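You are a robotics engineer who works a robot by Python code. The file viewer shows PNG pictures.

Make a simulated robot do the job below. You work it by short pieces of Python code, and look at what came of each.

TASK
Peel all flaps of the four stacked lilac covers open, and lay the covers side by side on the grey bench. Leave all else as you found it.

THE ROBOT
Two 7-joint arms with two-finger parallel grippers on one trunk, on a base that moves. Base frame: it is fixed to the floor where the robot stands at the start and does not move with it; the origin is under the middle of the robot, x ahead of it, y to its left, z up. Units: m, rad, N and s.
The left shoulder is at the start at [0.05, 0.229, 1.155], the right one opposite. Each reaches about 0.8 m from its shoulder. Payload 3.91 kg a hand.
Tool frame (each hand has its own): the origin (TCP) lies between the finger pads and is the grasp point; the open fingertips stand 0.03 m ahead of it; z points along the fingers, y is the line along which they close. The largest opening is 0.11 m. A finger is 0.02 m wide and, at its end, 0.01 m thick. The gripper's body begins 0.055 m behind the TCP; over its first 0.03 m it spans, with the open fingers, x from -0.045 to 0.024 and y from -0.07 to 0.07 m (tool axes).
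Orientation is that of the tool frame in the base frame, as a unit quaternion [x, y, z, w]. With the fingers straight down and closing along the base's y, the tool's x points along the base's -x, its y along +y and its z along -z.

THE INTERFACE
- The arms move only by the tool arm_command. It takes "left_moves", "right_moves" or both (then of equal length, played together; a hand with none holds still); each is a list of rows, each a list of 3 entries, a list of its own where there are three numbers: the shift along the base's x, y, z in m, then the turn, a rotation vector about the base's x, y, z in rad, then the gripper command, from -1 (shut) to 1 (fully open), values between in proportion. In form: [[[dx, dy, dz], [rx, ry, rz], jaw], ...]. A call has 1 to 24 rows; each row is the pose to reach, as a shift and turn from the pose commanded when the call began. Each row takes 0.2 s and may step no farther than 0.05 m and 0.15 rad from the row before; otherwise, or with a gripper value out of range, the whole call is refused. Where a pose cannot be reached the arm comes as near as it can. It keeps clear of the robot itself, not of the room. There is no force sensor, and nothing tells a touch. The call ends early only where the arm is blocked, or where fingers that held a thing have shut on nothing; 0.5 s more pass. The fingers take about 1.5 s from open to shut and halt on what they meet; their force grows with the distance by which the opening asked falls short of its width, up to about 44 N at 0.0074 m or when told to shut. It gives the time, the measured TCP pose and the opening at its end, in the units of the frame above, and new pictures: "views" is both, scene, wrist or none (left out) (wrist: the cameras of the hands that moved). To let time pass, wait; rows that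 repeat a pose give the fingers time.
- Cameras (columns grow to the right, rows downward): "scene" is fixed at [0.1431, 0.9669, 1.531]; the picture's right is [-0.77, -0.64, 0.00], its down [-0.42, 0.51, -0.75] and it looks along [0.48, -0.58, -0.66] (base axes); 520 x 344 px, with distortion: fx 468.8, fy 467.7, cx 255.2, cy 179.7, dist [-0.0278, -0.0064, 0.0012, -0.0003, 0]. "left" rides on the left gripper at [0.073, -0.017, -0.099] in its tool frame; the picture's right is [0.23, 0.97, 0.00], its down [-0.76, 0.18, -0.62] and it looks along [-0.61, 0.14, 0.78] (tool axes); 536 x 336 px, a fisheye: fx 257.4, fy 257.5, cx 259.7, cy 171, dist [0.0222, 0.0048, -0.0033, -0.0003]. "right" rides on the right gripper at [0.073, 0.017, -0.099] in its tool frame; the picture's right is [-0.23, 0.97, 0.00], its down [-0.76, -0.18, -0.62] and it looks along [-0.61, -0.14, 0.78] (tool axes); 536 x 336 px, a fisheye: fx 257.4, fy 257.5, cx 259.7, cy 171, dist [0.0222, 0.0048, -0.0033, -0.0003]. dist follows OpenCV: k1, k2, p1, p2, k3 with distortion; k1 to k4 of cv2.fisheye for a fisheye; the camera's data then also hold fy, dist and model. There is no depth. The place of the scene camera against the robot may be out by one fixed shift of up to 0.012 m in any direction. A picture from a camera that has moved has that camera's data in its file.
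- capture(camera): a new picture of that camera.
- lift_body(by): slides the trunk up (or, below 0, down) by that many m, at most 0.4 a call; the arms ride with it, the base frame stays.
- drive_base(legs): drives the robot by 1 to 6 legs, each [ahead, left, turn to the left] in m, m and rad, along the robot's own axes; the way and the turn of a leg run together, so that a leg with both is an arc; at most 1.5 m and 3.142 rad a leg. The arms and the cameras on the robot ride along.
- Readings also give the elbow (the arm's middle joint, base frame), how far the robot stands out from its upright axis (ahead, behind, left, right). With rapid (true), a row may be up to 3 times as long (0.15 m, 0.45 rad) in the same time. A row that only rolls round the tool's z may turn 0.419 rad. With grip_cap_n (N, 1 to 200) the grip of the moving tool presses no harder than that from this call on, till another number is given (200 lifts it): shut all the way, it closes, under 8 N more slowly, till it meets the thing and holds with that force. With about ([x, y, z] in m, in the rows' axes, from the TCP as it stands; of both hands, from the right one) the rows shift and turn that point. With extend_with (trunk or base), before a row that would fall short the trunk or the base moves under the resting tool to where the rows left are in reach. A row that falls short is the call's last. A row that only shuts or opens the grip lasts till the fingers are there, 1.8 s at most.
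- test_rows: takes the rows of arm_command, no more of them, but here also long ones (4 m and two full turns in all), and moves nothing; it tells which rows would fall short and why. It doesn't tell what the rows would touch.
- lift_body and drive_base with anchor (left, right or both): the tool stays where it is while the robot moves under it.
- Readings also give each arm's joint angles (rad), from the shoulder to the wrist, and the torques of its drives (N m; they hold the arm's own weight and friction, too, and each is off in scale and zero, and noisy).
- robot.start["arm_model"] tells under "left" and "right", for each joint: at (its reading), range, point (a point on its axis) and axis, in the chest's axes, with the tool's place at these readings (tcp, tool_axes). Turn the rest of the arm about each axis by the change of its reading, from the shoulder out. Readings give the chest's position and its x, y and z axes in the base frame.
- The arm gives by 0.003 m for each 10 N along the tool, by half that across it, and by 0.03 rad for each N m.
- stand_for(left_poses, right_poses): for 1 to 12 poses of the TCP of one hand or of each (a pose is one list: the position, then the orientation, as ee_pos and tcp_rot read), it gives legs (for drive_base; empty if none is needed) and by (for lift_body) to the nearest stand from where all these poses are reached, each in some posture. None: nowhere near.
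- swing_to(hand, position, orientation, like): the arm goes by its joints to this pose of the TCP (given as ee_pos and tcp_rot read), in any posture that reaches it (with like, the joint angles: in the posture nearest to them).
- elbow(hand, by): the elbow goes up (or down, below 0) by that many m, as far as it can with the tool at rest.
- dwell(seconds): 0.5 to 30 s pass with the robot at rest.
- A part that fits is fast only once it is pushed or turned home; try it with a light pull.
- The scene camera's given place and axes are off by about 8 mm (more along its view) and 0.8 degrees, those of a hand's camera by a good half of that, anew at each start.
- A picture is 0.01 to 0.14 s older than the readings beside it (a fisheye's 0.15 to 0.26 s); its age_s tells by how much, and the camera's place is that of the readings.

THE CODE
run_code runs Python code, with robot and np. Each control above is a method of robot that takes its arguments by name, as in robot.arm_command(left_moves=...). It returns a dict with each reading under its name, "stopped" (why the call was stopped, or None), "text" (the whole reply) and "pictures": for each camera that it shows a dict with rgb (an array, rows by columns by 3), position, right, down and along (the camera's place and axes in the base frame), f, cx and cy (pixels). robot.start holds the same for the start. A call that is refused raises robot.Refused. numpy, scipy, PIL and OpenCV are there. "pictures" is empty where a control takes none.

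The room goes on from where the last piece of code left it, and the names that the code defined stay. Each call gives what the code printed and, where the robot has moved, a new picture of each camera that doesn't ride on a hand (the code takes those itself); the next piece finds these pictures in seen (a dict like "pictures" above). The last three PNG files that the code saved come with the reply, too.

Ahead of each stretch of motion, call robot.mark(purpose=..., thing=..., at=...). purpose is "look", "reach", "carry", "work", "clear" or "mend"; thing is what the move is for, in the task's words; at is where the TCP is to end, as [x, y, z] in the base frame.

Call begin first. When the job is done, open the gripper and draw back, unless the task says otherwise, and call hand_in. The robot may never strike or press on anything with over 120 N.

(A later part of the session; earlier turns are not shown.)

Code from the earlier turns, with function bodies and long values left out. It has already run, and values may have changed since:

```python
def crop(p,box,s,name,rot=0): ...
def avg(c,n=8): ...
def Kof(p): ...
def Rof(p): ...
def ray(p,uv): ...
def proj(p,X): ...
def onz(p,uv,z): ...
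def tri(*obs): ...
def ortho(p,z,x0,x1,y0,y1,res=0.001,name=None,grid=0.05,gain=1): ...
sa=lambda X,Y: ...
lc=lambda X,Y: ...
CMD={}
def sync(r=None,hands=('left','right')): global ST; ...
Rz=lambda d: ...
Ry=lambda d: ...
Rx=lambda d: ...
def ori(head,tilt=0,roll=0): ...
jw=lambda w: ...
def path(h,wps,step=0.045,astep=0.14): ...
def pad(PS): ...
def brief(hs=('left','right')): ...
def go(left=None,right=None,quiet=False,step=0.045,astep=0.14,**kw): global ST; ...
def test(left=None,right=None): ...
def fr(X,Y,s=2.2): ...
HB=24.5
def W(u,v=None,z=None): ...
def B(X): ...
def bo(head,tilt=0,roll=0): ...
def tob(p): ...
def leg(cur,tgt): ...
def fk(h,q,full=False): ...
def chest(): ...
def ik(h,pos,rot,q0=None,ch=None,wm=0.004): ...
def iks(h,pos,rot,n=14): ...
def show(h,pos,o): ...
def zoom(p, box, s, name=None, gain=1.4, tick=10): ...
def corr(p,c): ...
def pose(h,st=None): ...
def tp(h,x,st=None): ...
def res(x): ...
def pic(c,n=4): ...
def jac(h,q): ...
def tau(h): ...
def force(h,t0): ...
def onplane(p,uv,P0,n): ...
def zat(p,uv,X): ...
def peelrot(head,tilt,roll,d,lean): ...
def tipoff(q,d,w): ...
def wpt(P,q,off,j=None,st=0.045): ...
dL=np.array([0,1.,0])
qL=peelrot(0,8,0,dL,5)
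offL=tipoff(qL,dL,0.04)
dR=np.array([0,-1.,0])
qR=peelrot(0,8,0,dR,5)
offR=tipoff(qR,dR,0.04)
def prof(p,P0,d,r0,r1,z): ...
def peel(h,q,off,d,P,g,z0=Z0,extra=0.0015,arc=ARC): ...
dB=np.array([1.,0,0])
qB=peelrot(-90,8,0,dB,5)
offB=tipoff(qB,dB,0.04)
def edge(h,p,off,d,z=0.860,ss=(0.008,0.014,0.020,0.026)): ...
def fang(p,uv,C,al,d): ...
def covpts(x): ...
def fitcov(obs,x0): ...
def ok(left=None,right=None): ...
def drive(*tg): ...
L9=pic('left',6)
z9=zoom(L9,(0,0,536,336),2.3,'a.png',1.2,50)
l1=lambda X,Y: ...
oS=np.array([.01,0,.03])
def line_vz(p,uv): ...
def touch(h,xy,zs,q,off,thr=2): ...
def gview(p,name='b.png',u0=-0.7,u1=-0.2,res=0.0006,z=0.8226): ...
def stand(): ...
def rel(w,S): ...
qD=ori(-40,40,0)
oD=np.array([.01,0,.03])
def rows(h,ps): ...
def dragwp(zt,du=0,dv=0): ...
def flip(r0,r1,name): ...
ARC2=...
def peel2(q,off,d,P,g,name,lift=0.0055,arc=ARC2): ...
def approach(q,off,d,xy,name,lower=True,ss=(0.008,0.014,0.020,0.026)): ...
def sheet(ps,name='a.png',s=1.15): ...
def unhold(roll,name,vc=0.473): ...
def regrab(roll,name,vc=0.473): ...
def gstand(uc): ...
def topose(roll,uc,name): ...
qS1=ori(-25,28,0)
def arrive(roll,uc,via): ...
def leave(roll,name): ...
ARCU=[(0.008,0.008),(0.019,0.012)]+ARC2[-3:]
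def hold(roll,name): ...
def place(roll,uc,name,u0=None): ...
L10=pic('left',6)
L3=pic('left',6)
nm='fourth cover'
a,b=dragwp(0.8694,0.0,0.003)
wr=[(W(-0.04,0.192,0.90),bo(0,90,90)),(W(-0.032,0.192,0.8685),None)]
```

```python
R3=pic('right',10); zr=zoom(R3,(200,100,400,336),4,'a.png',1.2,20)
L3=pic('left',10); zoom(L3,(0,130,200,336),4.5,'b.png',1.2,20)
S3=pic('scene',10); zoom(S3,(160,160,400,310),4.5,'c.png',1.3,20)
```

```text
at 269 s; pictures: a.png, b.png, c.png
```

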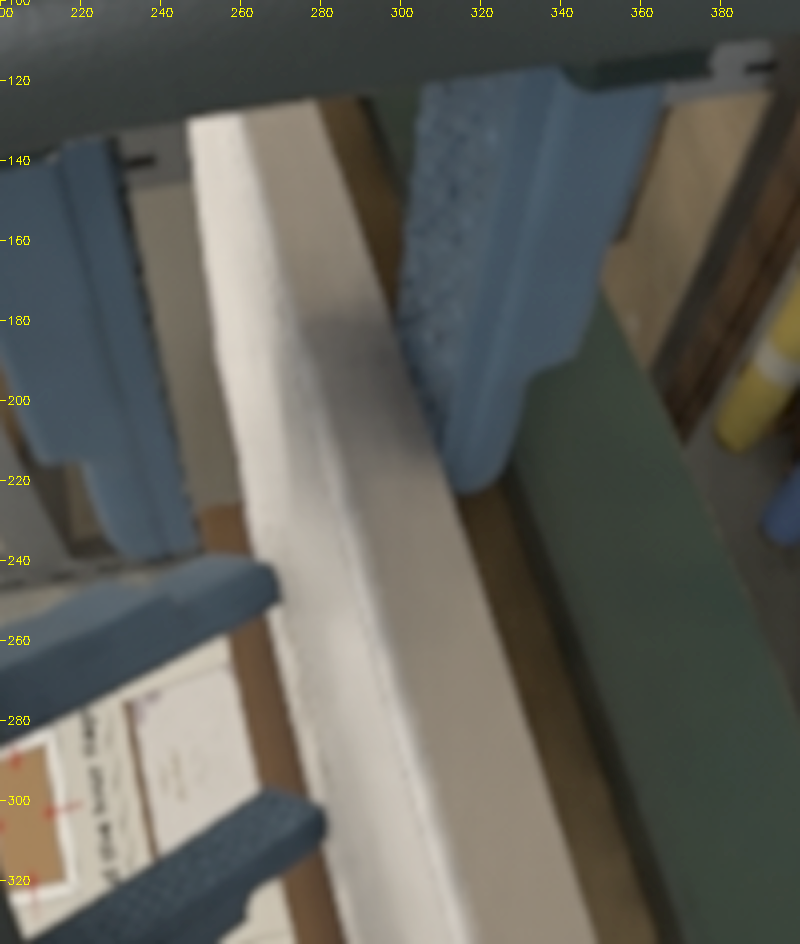

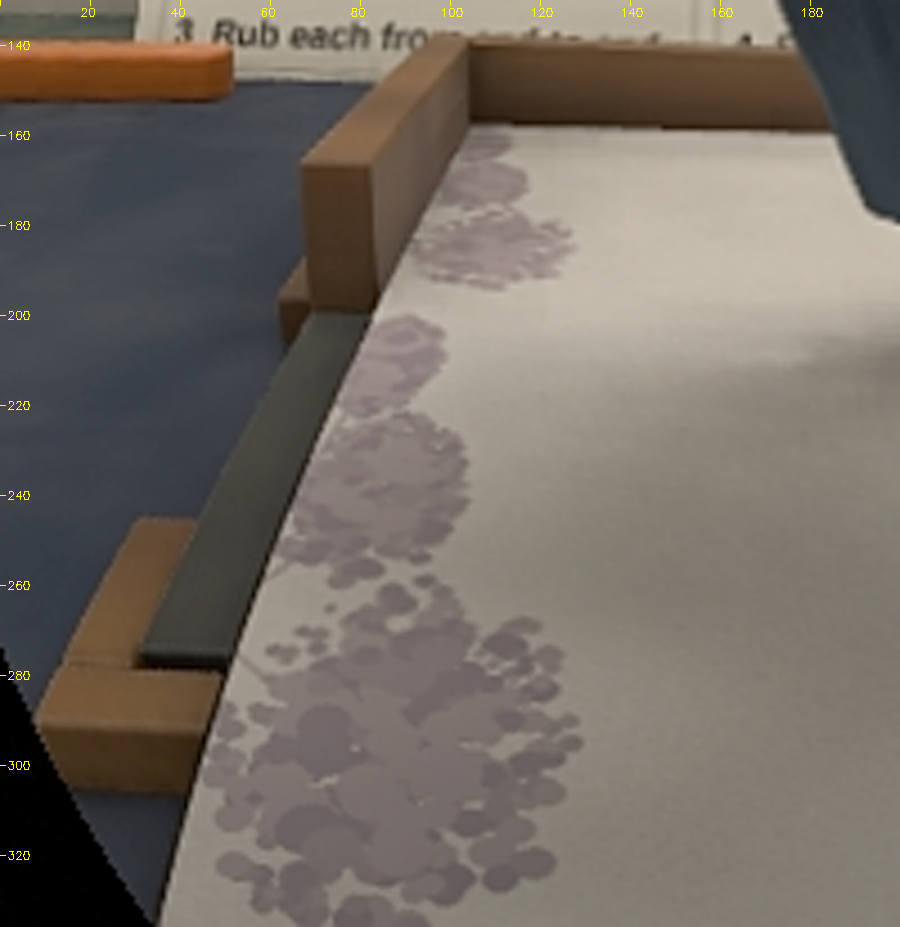

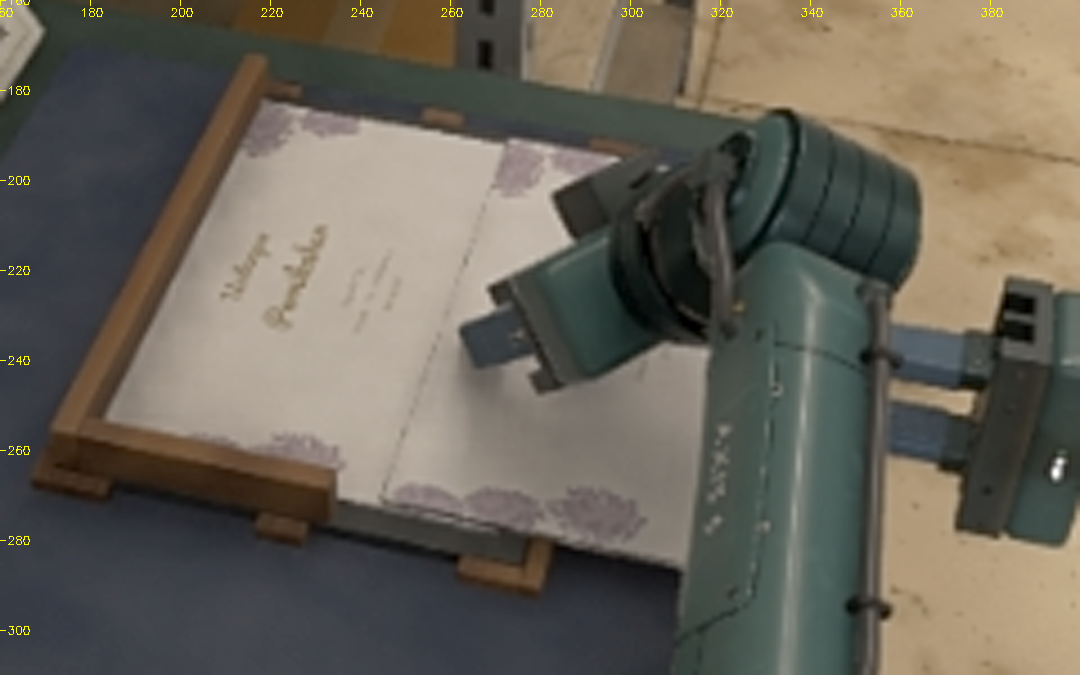

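```python
flip(90,-90,'fourth lilac cover')
L3=pic('left',6); ortho(L3,0.8575,-0.06,0.18,0.30,0.66,0.0005,'c.png',0.02); zoom(L3,(0,0,536,336),1.8,'b.png',1.2,50)
```

```text
w 0.0021
left [0.3192, 0.7782, 0.9519] err mm [-0.4 -0.2 -0.8] deg [ 0.3  0.2 -0. ] w 0.0405 
   q [1.222, 1.094, -1.025, 1.923, 1.328, -1.873, 1.152] tau [10.32, 2.36, 5.69, 0.31, -0.1, 0.06, 0.01] elb [0.0811, 0.9405, 1.0595]
right [0.2642, 0.6528, 0.8569] err mm [-0.2  0.9  0.4] deg [-0.   0.1 -0.2] w 0.0021 
   q [1.065, -0.237, -2.018, 1.539, -0.511, -1.539, 0.295] tau [10.03, -4.74, 5.94, 2.23, -1.05, -0.36, 0.02] elb [0.1849, 0.3045, 0.9508]
at 277 s; pictures: scene, c.png, b.png
```

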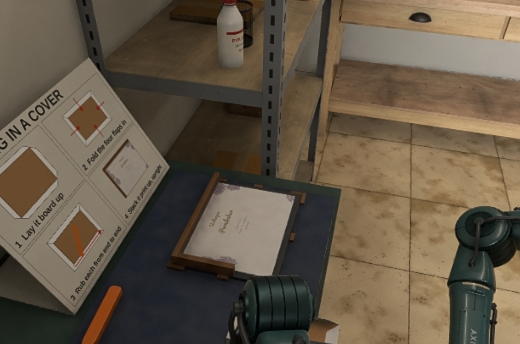

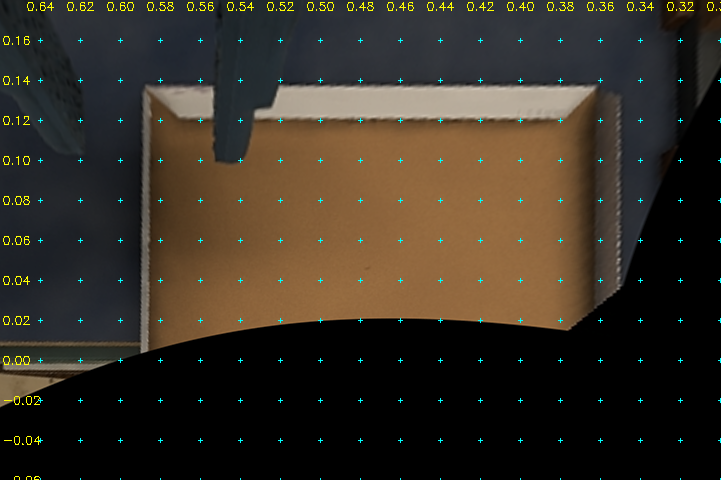

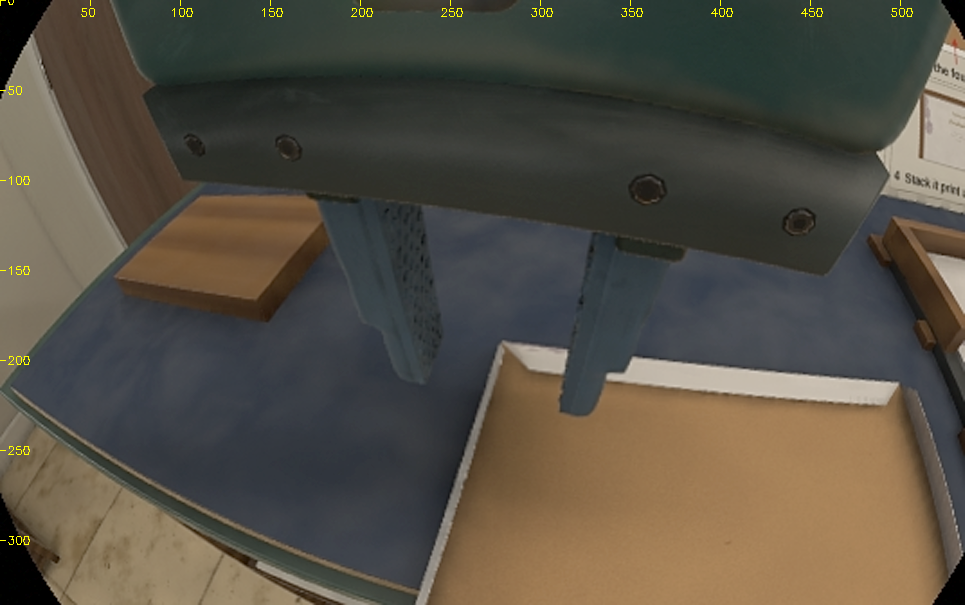

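```python
La,P,g=approach(qL,offL,dL,(0.035,0.567),'left flap of the '+nm)
peel2(qL,offL,dL,P,0.587-P[1]-0.018,'left flap of the '+nm,0.0065,ARCU); Lb=pic('left')
Lc,P,g=approach(qR,offR,dR,(0.035,0.385),'right flap of the '+nm)
peel2(qR,offR,dR,P,P[1]-0.364-0.018,'right flap of the '+nm,0.0065,ARCU); Ld=pic('left')
Le,P,g=approach(qB,offB,dB,(0.106,0.49),'back flap of the '+nm); sheet([La,Lb,Lc,Ld,Le]); assert 0.003<g<0.018
peel2(qB,offB,dB,P,g,'back flap of the '+nm,0.007); Lf=pic('left')
sheet([La,Lb,Lc,Ld,Le,Lf])
```

```text
gap mm [17.  16.8 17.  17. ] P [0.0338 0.5671 0.861 ]
end [0.0355 0.6038 0.8587] [-0.0362  0.4763  0.8628]
gap mm [16.4 16.2 16.2 16.2] P [0.0332 0.3855 0.8618]
end [0.0345 0.3448 0.8581] [-0.0355  0.4741  0.8635]
gap mm [11.4 11.6 11.6 11.8] P [0.105  0.4896 0.8616]
end [0.1506 0.4894 0.8577] [-0.0357  0.4745  0.8644]
at 290 s; pictures: scene, a.png
```

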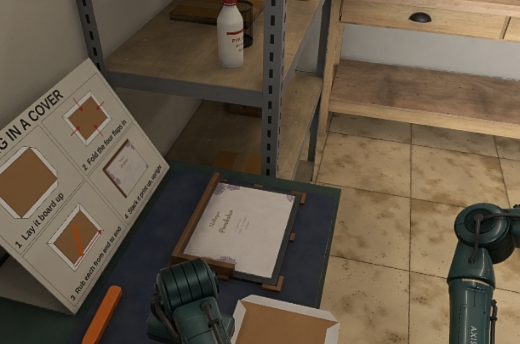

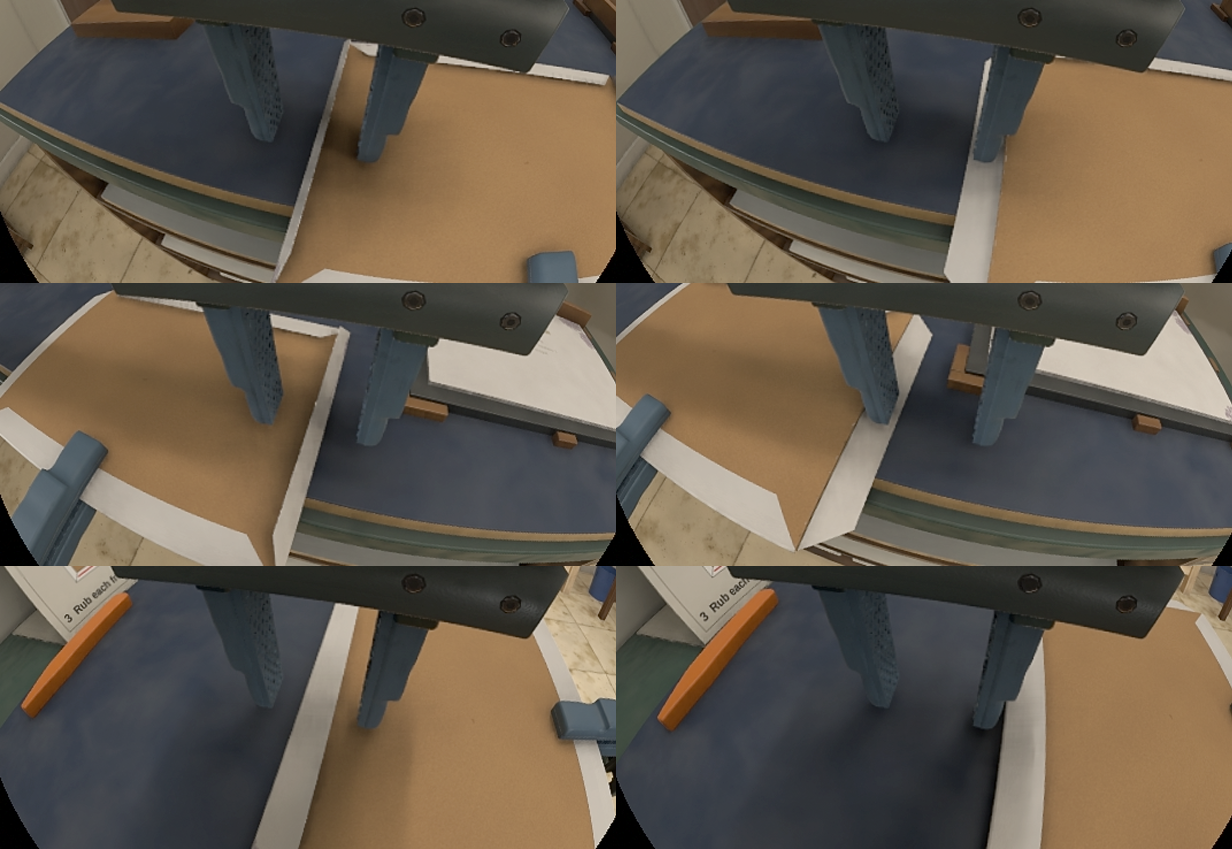

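```python
zoom(Lf,(250,100,450,336),3,'b.png',1.2,20)
robot.mark(purpose='mend',thing='back flap of the '+nm,at=wpt([0.108,0.48,0.858],qB,offB)[0].tolist())
pr=CMD['right'][0].copy(); pr[2]=0.856
go(left=[wpt([0.151,0.488,0.876],qB,offB),wpt([0.108,0.48,0.874],qB,offB),wpt([0.108,0.48,0.862],qB,offB,None,0.006)],right=[(pr,None,None,0.004)],quiet=True)
tl0=tau('left'); tr0=tau('right')
Le=pic('left'); P,g=edge('left',Le,offB,dB); print(pose('right')[0])
c=P[0]+g
go(left=[wpt([0.110,0.48,0.8565],qB,offB),wpt([c+0.0035,0.48,0.8565],qB,offB,None,0.004)],quiet=True); print(tp('left',offB),force('left',tl0),pose('right')[0]); Lf=pic('left')
go(left=[wpt([c+0.0045,0.48,0.861],qB,offB,None,0.003),wpt([c+0.006,0.48,0.865],qB,offB,None,0.003)],quiet=True); print(tp('left',offB),force('left',tl0),pose('right')[0]); Lg=pic('left')
sheet([Le,Lf,Lg])
```

```text
gap mm [10.  10.2 10.2 10.2] P [0.1072 0.4799 0.8635]
[-0.0355  0.4753  0.8568]
[0.1192 0.4793 0.8584] [-2.4728  0.6409  1.4574] [-0.0356  0.4756  0.8557]
[0.124  0.4791 0.8646] [ 0.5879  0.0873 -1.1476] [-0.0375  0.4756  0.8568]
at 294 s; pictures: scene, b.png, a.png
```

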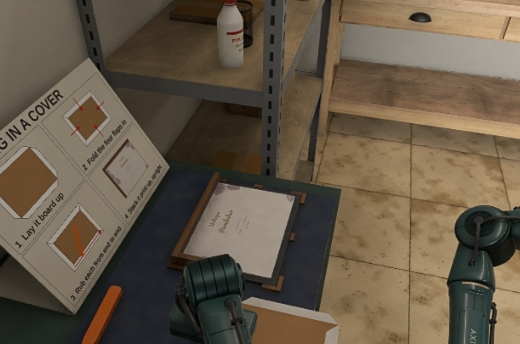

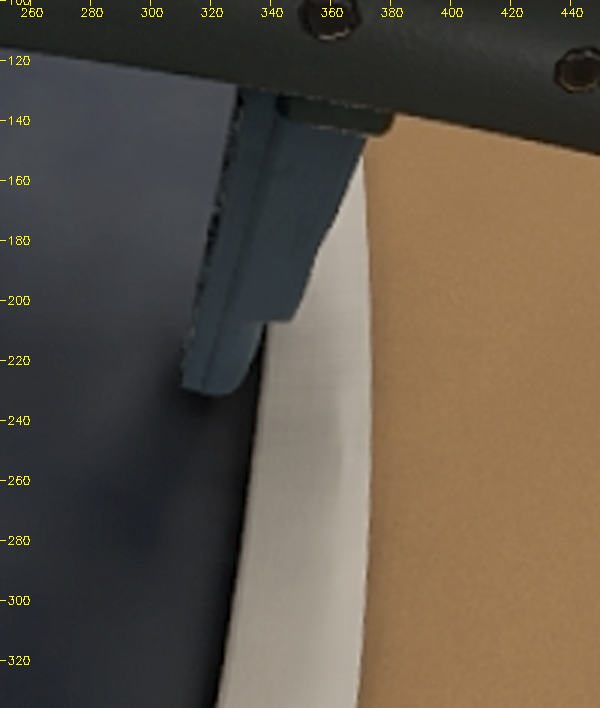

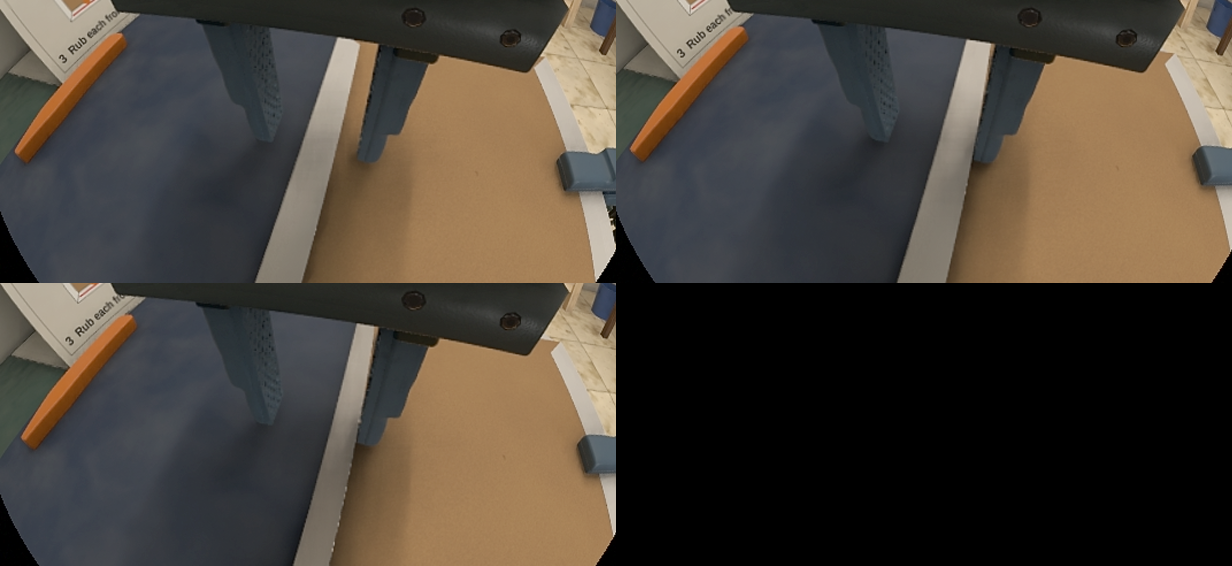

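```python
peel2(qB,offB,dB,P,g,'back flap of the '+nm,0.007,[(0.008,0.0105)]+ARC2[5:]); Lf=pic('left')
p=B(CMD['right'][0]); pl=CMD['left'][0]
wr=[(None,None),(W(-0.045,p[1],0.8565),None,None,0.005),(None,None,jw(0.03)),(W(-0.09,p[1]-0.005,0.858),None)]
wl=[(pl+[0,0,0.02],None,None,0.01),(W(0.06,0.60,0.965),bo(-90,15,0))]
assert ok(left=wl,right=wr)
robot.mark(purpose='work',thing='front flap of the '+nm,at=wr[-1][0].tolist())
go(left=wl,right=wr)
L6=pic('left',8); z6=zoom(L6,(150,95,500,335),3.4,'b.png',1.2,20); sheet([Lf,pic('right')])
```

```text
end [0.1527 0.4804 0.859 ] [-0.0357  0.4748  0.8632]
left [0.3008, 0.8051, 0.9641] err mm [ 0.  -0.8 -0.9] deg [-0.1 -0.3 -0. ] w 0.0402 
   q [1.21, 1.358, -1.018, 1.873, 1.71, -1.569, -0.628] tau [7.59, 3.55, 5.56, -0.11, 0.16, 0.27, 0.05] elb [0.0116, 0.9702, 1.084]
right [0.2187, 0.6251, 0.8596] err mm [ 0.5 -0.3  1.6] deg [ 0.2 -0.1 -0.1] w 0.0301 
   q [0.981, -0.169, -2.021, 1.719, -0.621, -1.656, 0.199] tau [8.5, -4.97, 5.93, 2.39, -1.06, -0.24, -0.03] elb [0.1735, 0.2845, 0.9276]
at 298 s; pictures: scene, b.png, a.png
```

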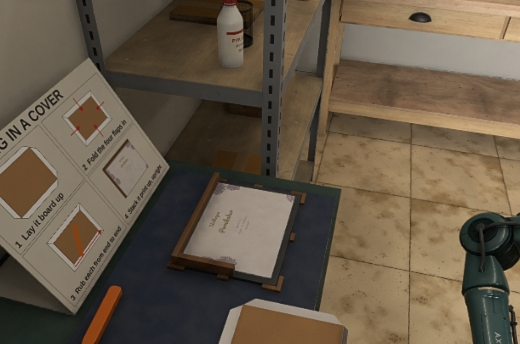

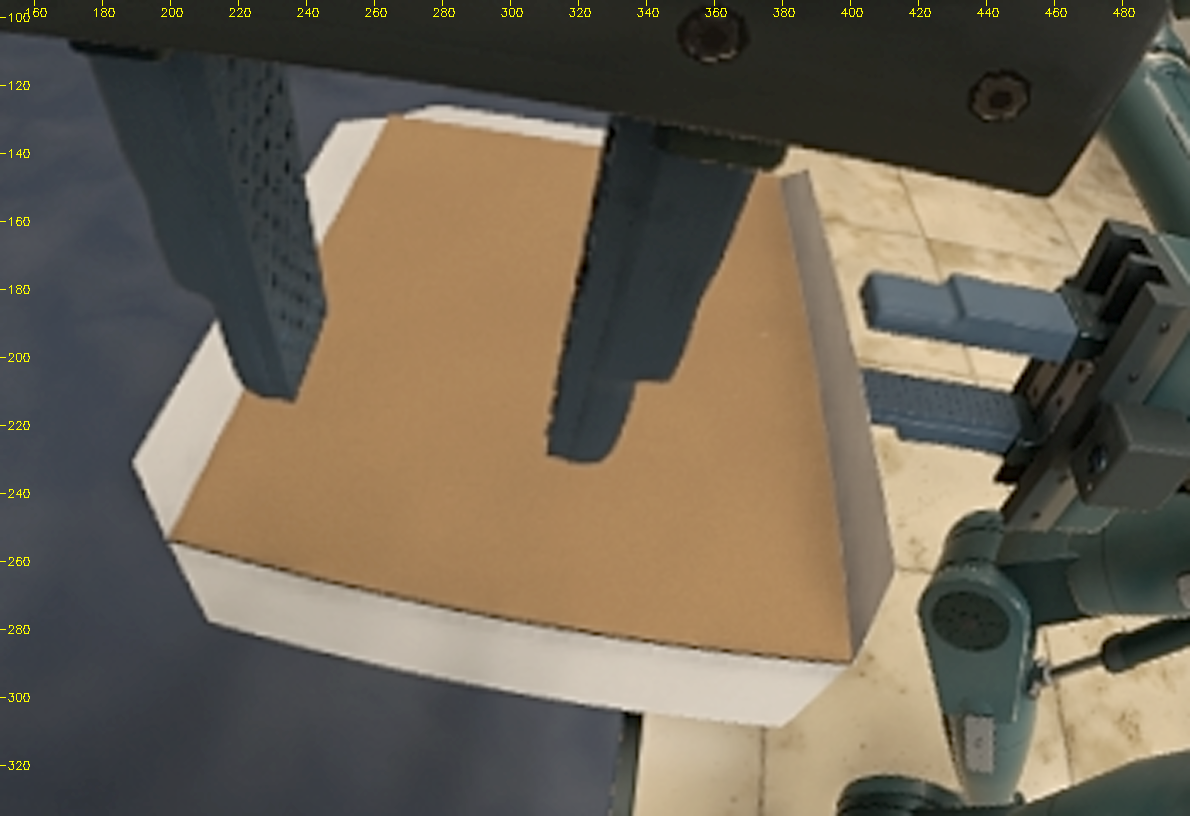

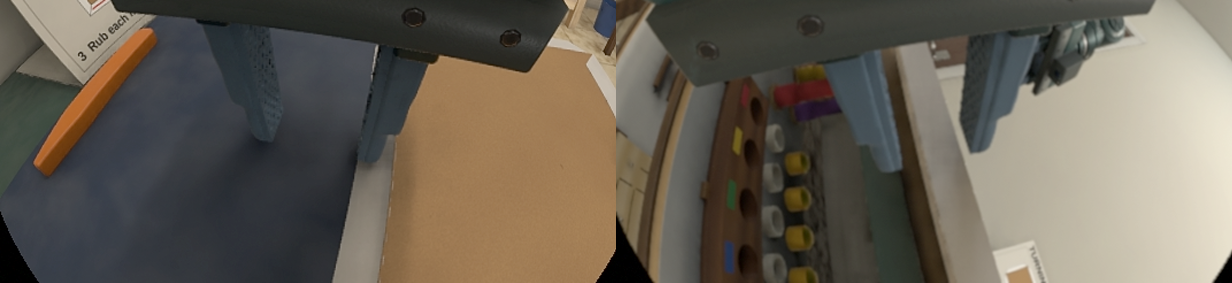

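```python
x=fitcov([(L6,n,z6(*uv)) for n,uv in dict(BL=(168,541),FL=(852,660),BR=(390,117),BLu=(132,462),BRu=(337,124),BLv=(209,622),FLv=(783,727),BRv=(431,105),FLu=(894,568),FRu=(807,170),FR=(778,176)).items()],[0.04,0.47,0.8573,0,.1,.1,.1,1.0,.0177,.084,.111])
```

```text
pos [0.0386 0.4781 0.8568] yaw 0.9 B L R F [ 9.9 -3.8 -4.  69.9] [0.0178 0.0844 0.1097] rms 0.56
at 298 s; pictures: none, as the robot has not moved
```

```python
qK=ori(-90,15,0); qr=bo(0,90,-90)
wl=[wpt([0.07,0.545,0.866],qK,oS),wpt([0.07,0.545,0.853],qK,oS,None,0.005)]
wr=[(W(-0.088,0.474,0.858),qr,jw(0.046)),(None,None),(W(-0.038,0.476,0.857),qr,None,0.02)]
wr2=[(W(-0.039,0.476,0.8565),qr,jw(0.031)),(W(-0.043,0.476,0.8565),qr,jw(0.026)),(W(-0.0465,0.476,0.8565),qr,jw(0.02)),(W(-0.049,0.476,0.8565),qr,jw(0.013))]
assert ok(left=wl,right=wr+wr2)
robot.mark(purpose='work',thing='front flap of the '+nm,at=wr2[-1][0].tolist())
go(left=wl,right=wr+wr2)
sheet([pic('left'),pic('right')])
```

```text
left [0.3332, 0.7574, 0.8892] err mm [-0.3 -0.8  4.6] deg [-0.1 -0.3 -0. ] w 0.0402 
   q [1.098, 1.187, -1.093, 1.822, 1.548, -1.421, -0.555] tau [6.62, 2.88, 3.62, 0.09, -0.22, 0.14, 0.03] elb [0.0538, 0.9548, 1.0516]
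right [0.2538, 0.6466, 0.8574] err mm [ 0.8 -1.2  0.9] deg [ 0.1  0.  -0.2] w 0.0134 
   q [0.99, -0.201, -1.965, 1.58, -0.593, -1.534, 0.22] tau [9.25, -5.32, 5.55, 2.68, -0.99, -0.41, -0.06] elb [0.1749, 0.2948, 0.935]
at 300 s; pictures: scene, a.png
```

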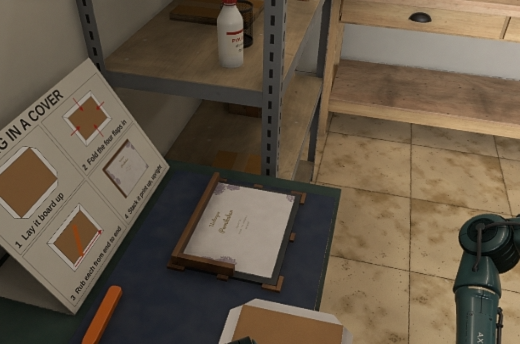

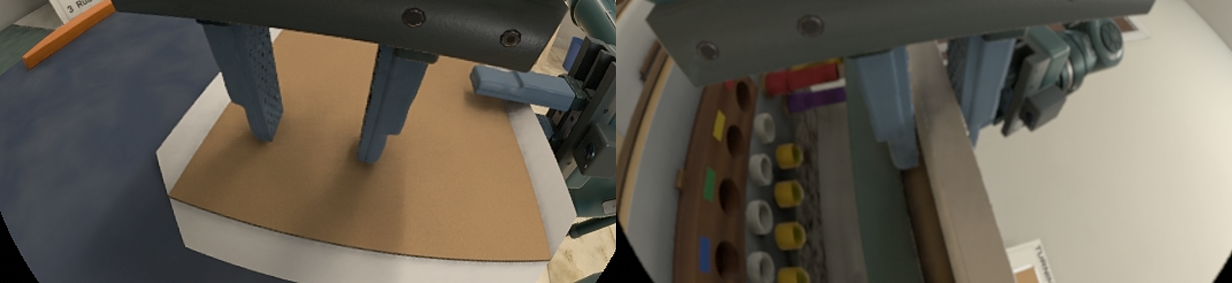

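```python
robot.mark(purpose='reach',thing='opened '+nm,at=W(-0.04,0.476,0.8565).tolist())
regrab(-90,nm,0.476)
uc=-1.10; S=gstand(uc-0.03)
wl=[(CMD['left'][0]+[0,0,0.04],None),(CMD['left'][0]+[0,0,0.08],None),rel(wpt([uc-0.11,1.92,1.03],ori(-10,28,0),oS,1.0),S)]
wr=[(None,None),(CMD['right'][0]+[0,0,0.03],None,None,0.015),rel((W(uc-0.045,1.82,0.95),bo(90,90,-90)),S)]
assert ok(left=wl,right=wr)
robot.mark(purpose='carry',thing='opened '+nm,at=W(uc-0.045,1.828,0.822).tolist())
go(left=wl,right=wr,quiet=True)
drive((-0.90,0.90,40),S)
wr=[(W(uc-0.04,1.822,0.87),bo(90,90,-90))]; wl=[wpt([uc-0.08,1.915,0.95],qS1,oS,1.0)]
L10=pic('left',6); R10=pic('right',6); zoom(R10,(0,0,536,336),1.8,'b.png',1.2,50); gview(L10,'a.png',-1.4,-0.6,0.0008,0.82)
for uv in [(175,335),(450,395),(450,372),(450,355)]: print(onz(L9,z9(*uv),0.82))
```

```text
w 0.0023
None base [-1.2849  1.4105] 70.38181087366432 w 0.0019 chest z 1.104
[-1.9104  2.0206  0.82  ]
[-1.2705  2.0422  0.82  ]
[-1.3393  2.1734  0.82  ]
[-1.406   2.3002  0.82  ]
at 313 s; pictures: scene, b.png, a.png
```

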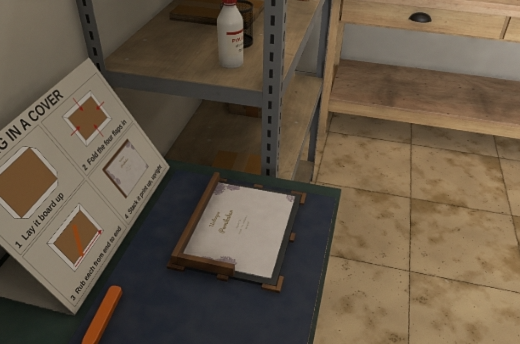

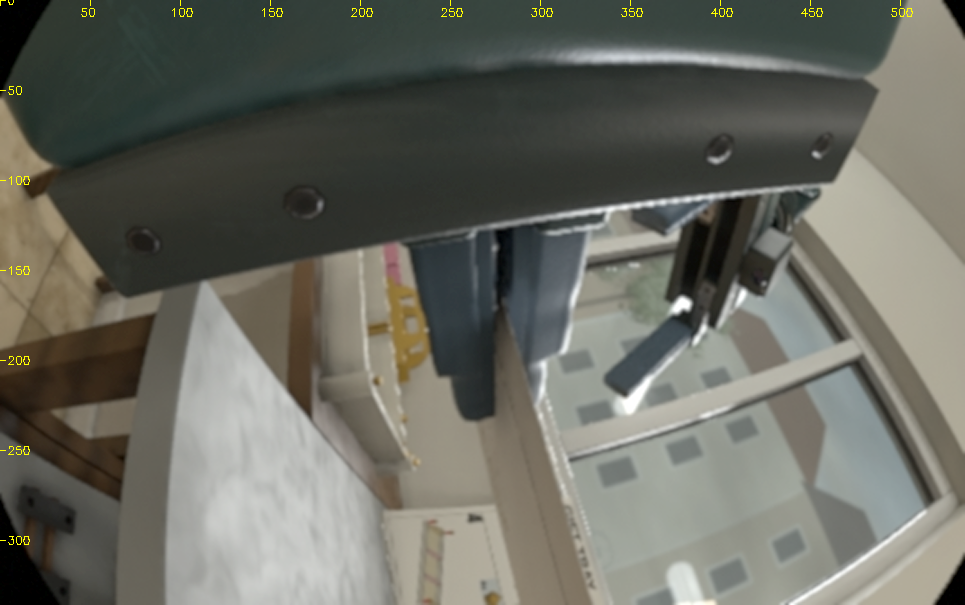

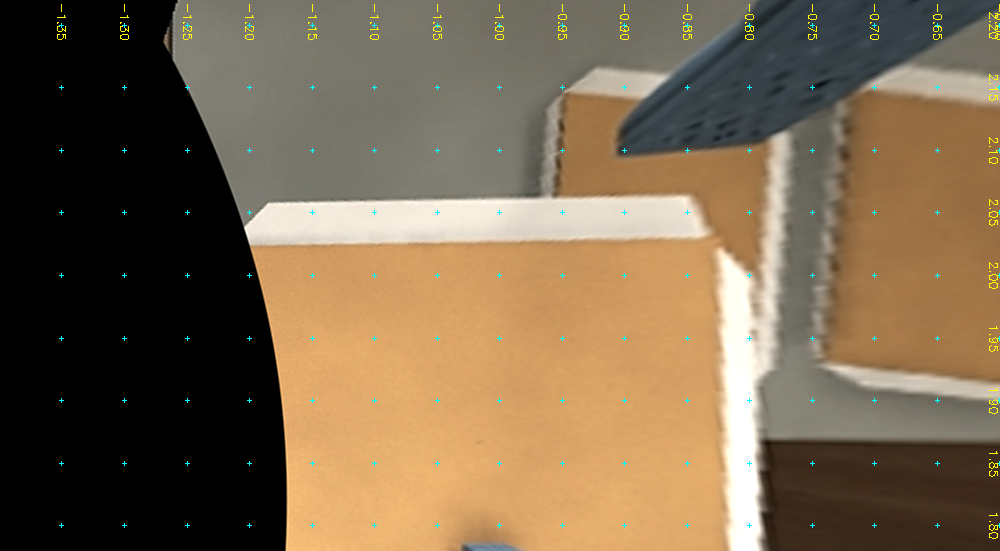

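```python
zr=zoom(R10,(0,0,536,336),1.8)
print('bench corner',onz(R10,zr(203,281),0.82),onz(R10,zr(310,417),0.82),onz(R10,zr(385,510),0.82),onz(R10,zr(165,590),0.82))
print('post',tri((R10,zr(377,383)),(L9,z9(447,358))))
for z in (0.80,0.82): print('side table',onz(R10,zr(318,260),z),onz(R10,zr(312,415),z),'tray base',onz(R10,zr(322,390),z),onz(R10,zr(378,470),z))
```

```text
bench corner [-1.2581  1.8735  0.82  ] [-1.2657  2.05    0.82  ] [-1.2567  2.3334  0.82  ] [-1.1099  1.8722  0.82  ]
post (array([-1.259 ,  2.0015,  0.8866]), [array([0.6, 0.5]), array([-0.2,  0.2])])
side table [-1.5271  2.1281  0.8   ] [-1.301   2.1133  0.8   ] tray base [-1.3482  2.1487  0.8   ] [-1.3487  2.4249  0.8   ]
side table [-1.4629  2.0678  0.82  ] [-1.27    2.0552  0.82  ] tray base [-1.3103  2.0854  0.82  ] [-1.3107  2.3209  0.82  ]
at 313 s; pictures: none, as the robot has not moved
```

```python
robot.mark(purpose='carry',thing='opened '+nm,at=W(-1.143,1.828,0.822).tolist())
def place4(roll,uc,name,u0):
    q=bo(90,90,roll); zc=0.813
    def fp(u,v,yaw,z=zc): 
        o=Rz(yaw).apply([0,0.015,0]); return wpt([u+o[0],v+o[1],z],ori(yaw-25,28,0),oS)
    c0=u0-0.003
    wr=[(W(u0,1.828,0.832),q),(W(u0,1.828,0.8222),q,None,0.005)]
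    wl=[(None,None),fp(c0,1.907,0,0.845),fp(c0,1.907,0,0.828)[:3]+(0.008,),fp(c0,1.907,0)[:3]+(0.005,)]
    w2=[fp(c0-0.003,1.955,23),fp(c0+0.003,2.022,66),fp(uc+0.003,2.041,99)]
    assert ok(left=wl+w2,right=wr)
    go(left=wl,right=wr,quiet=True); print(tp('left',oS),pose('right')[0])
    go(right=[(None,None,jw(0.03))],quiet=True)
    robot.mark(purpose='carry',thing='opened '+name,at=w2[-1][0].tolist())
    go(left=w2,right=[(W(u0+0.015,1.80,0.824),q,None,0.01)],quiet=True); print(tp('left',oS))
place4(-90,-1.10,nm,-1.143)
L10=pic('left',6); gview(L10,'a.png',-1.4,-0.7,0.0008); zoom(L10,(0,0,536,336),1.8,'b.png',1.2,50)
```

```text
[-1.1464  1.9226  0.8215] [-1.1438  1.8278  0.8223]
[-1.1116  2.0397  0.8228]
at 320 s; pictures: scene, a.png, b.png
```

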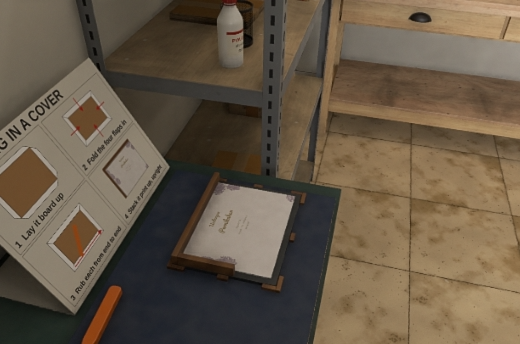

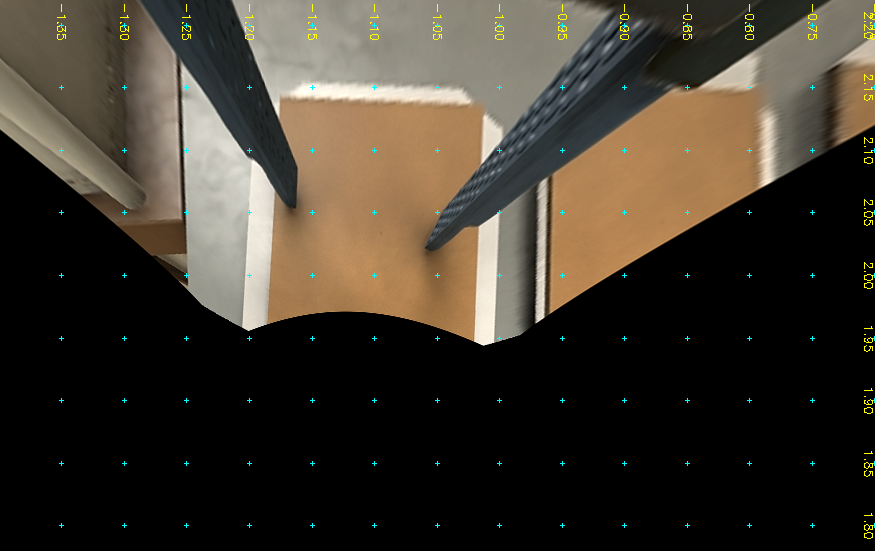

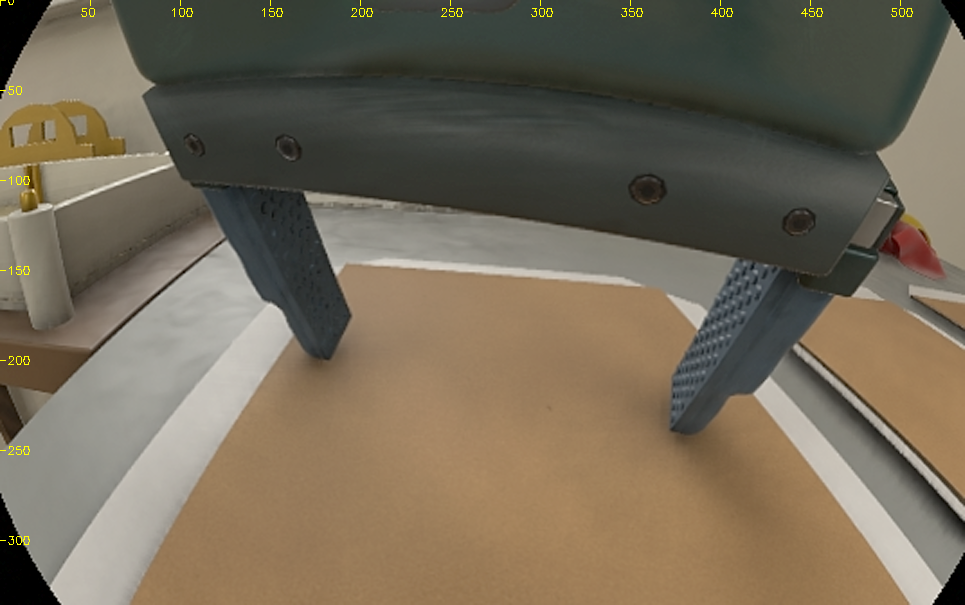

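```python
Pn=tp('left',oS); ql=Rz(-HB)*CMD['left'][1]
wl=[wpt([Pn[0],Pn[1],0.835],ql,oS,None,0.012),wpt([Pn[0],Pn[1]-0.01,0.88],ql,oS),(W(-1.02,1.86,1.09),bo(55,8,0),1.0)]
wr=[(W(-0.98,1.76,0.88),bo(90,90,-90),1.0)]
assert ok(left=wl,right=wr)
robot.mark(purpose='clear',thing='opened '+nm,at=wl[-1][0].tolist()); go(left=wl,right=wr)
LF=pic('left',12); zF=zoom(LF,(40,100,536,336),2.6,'b.png',1.2,50); gview(LF,'a.png',-1.35,-0.2,0.0009)
```

```text
left [-1.2041, 1.5053, 1.0896] err mm [ 0.4  0.8 -0.4] deg [-0.1 -0.   0.2] w 0.1097 
   q [1.766, -0.197, -1.201, 0.88, 1.405, -1.85, 0.798] tau [14.41, 1.26, 4.06, -0.1, -0.13, 0.16, 0.04] elb [-1.4348, 1.3159, 1.1668]
right [-1.1268, 1.4308, 0.8799] err mm [-0.2  0.7 -0.1] deg [-0.2  0.1 -0.2] w 0.11 
   q [1.253, 1.021, -2.161, 2.241, -0.963, -1.194, 0.55] tau [8.69, 1.0, 4.87, 2.75, -0.82, -0.61, -0.02] elb [-0.7907, 1.24, 1.0374]
at 323 s; pictures: scene, b.png, a.png
```

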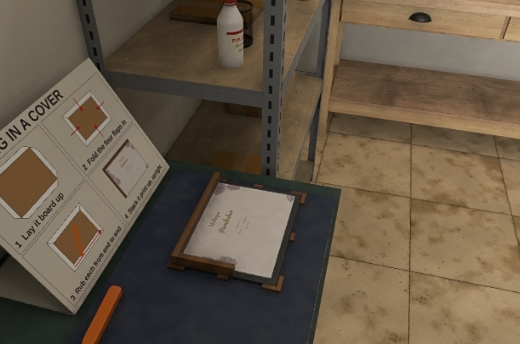

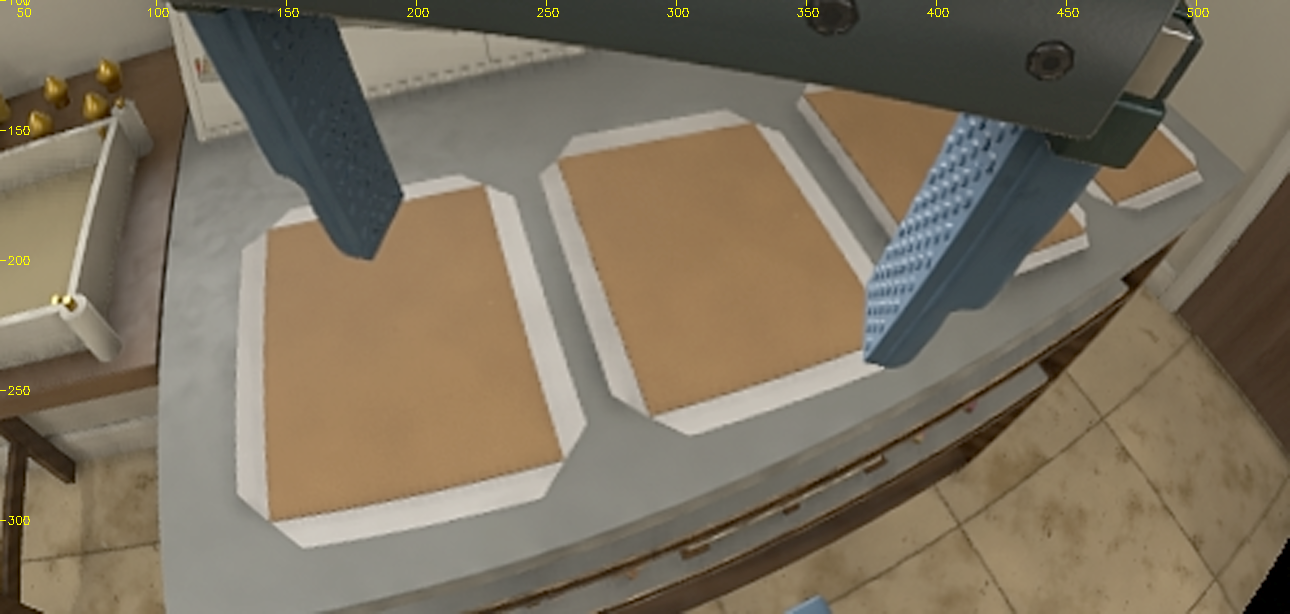

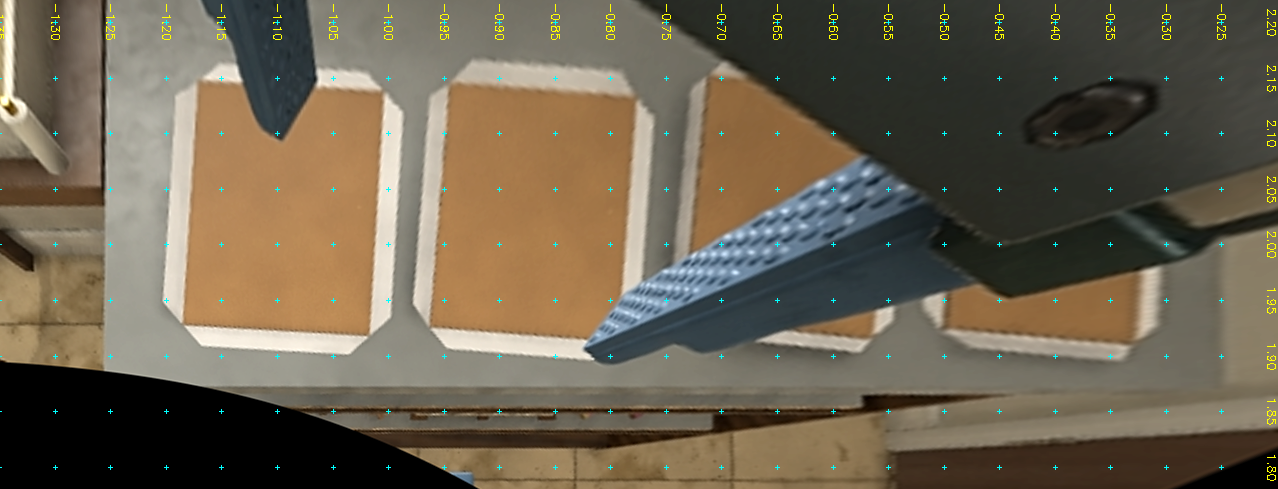

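Request:
hand_in()

```text
Handed in.
```

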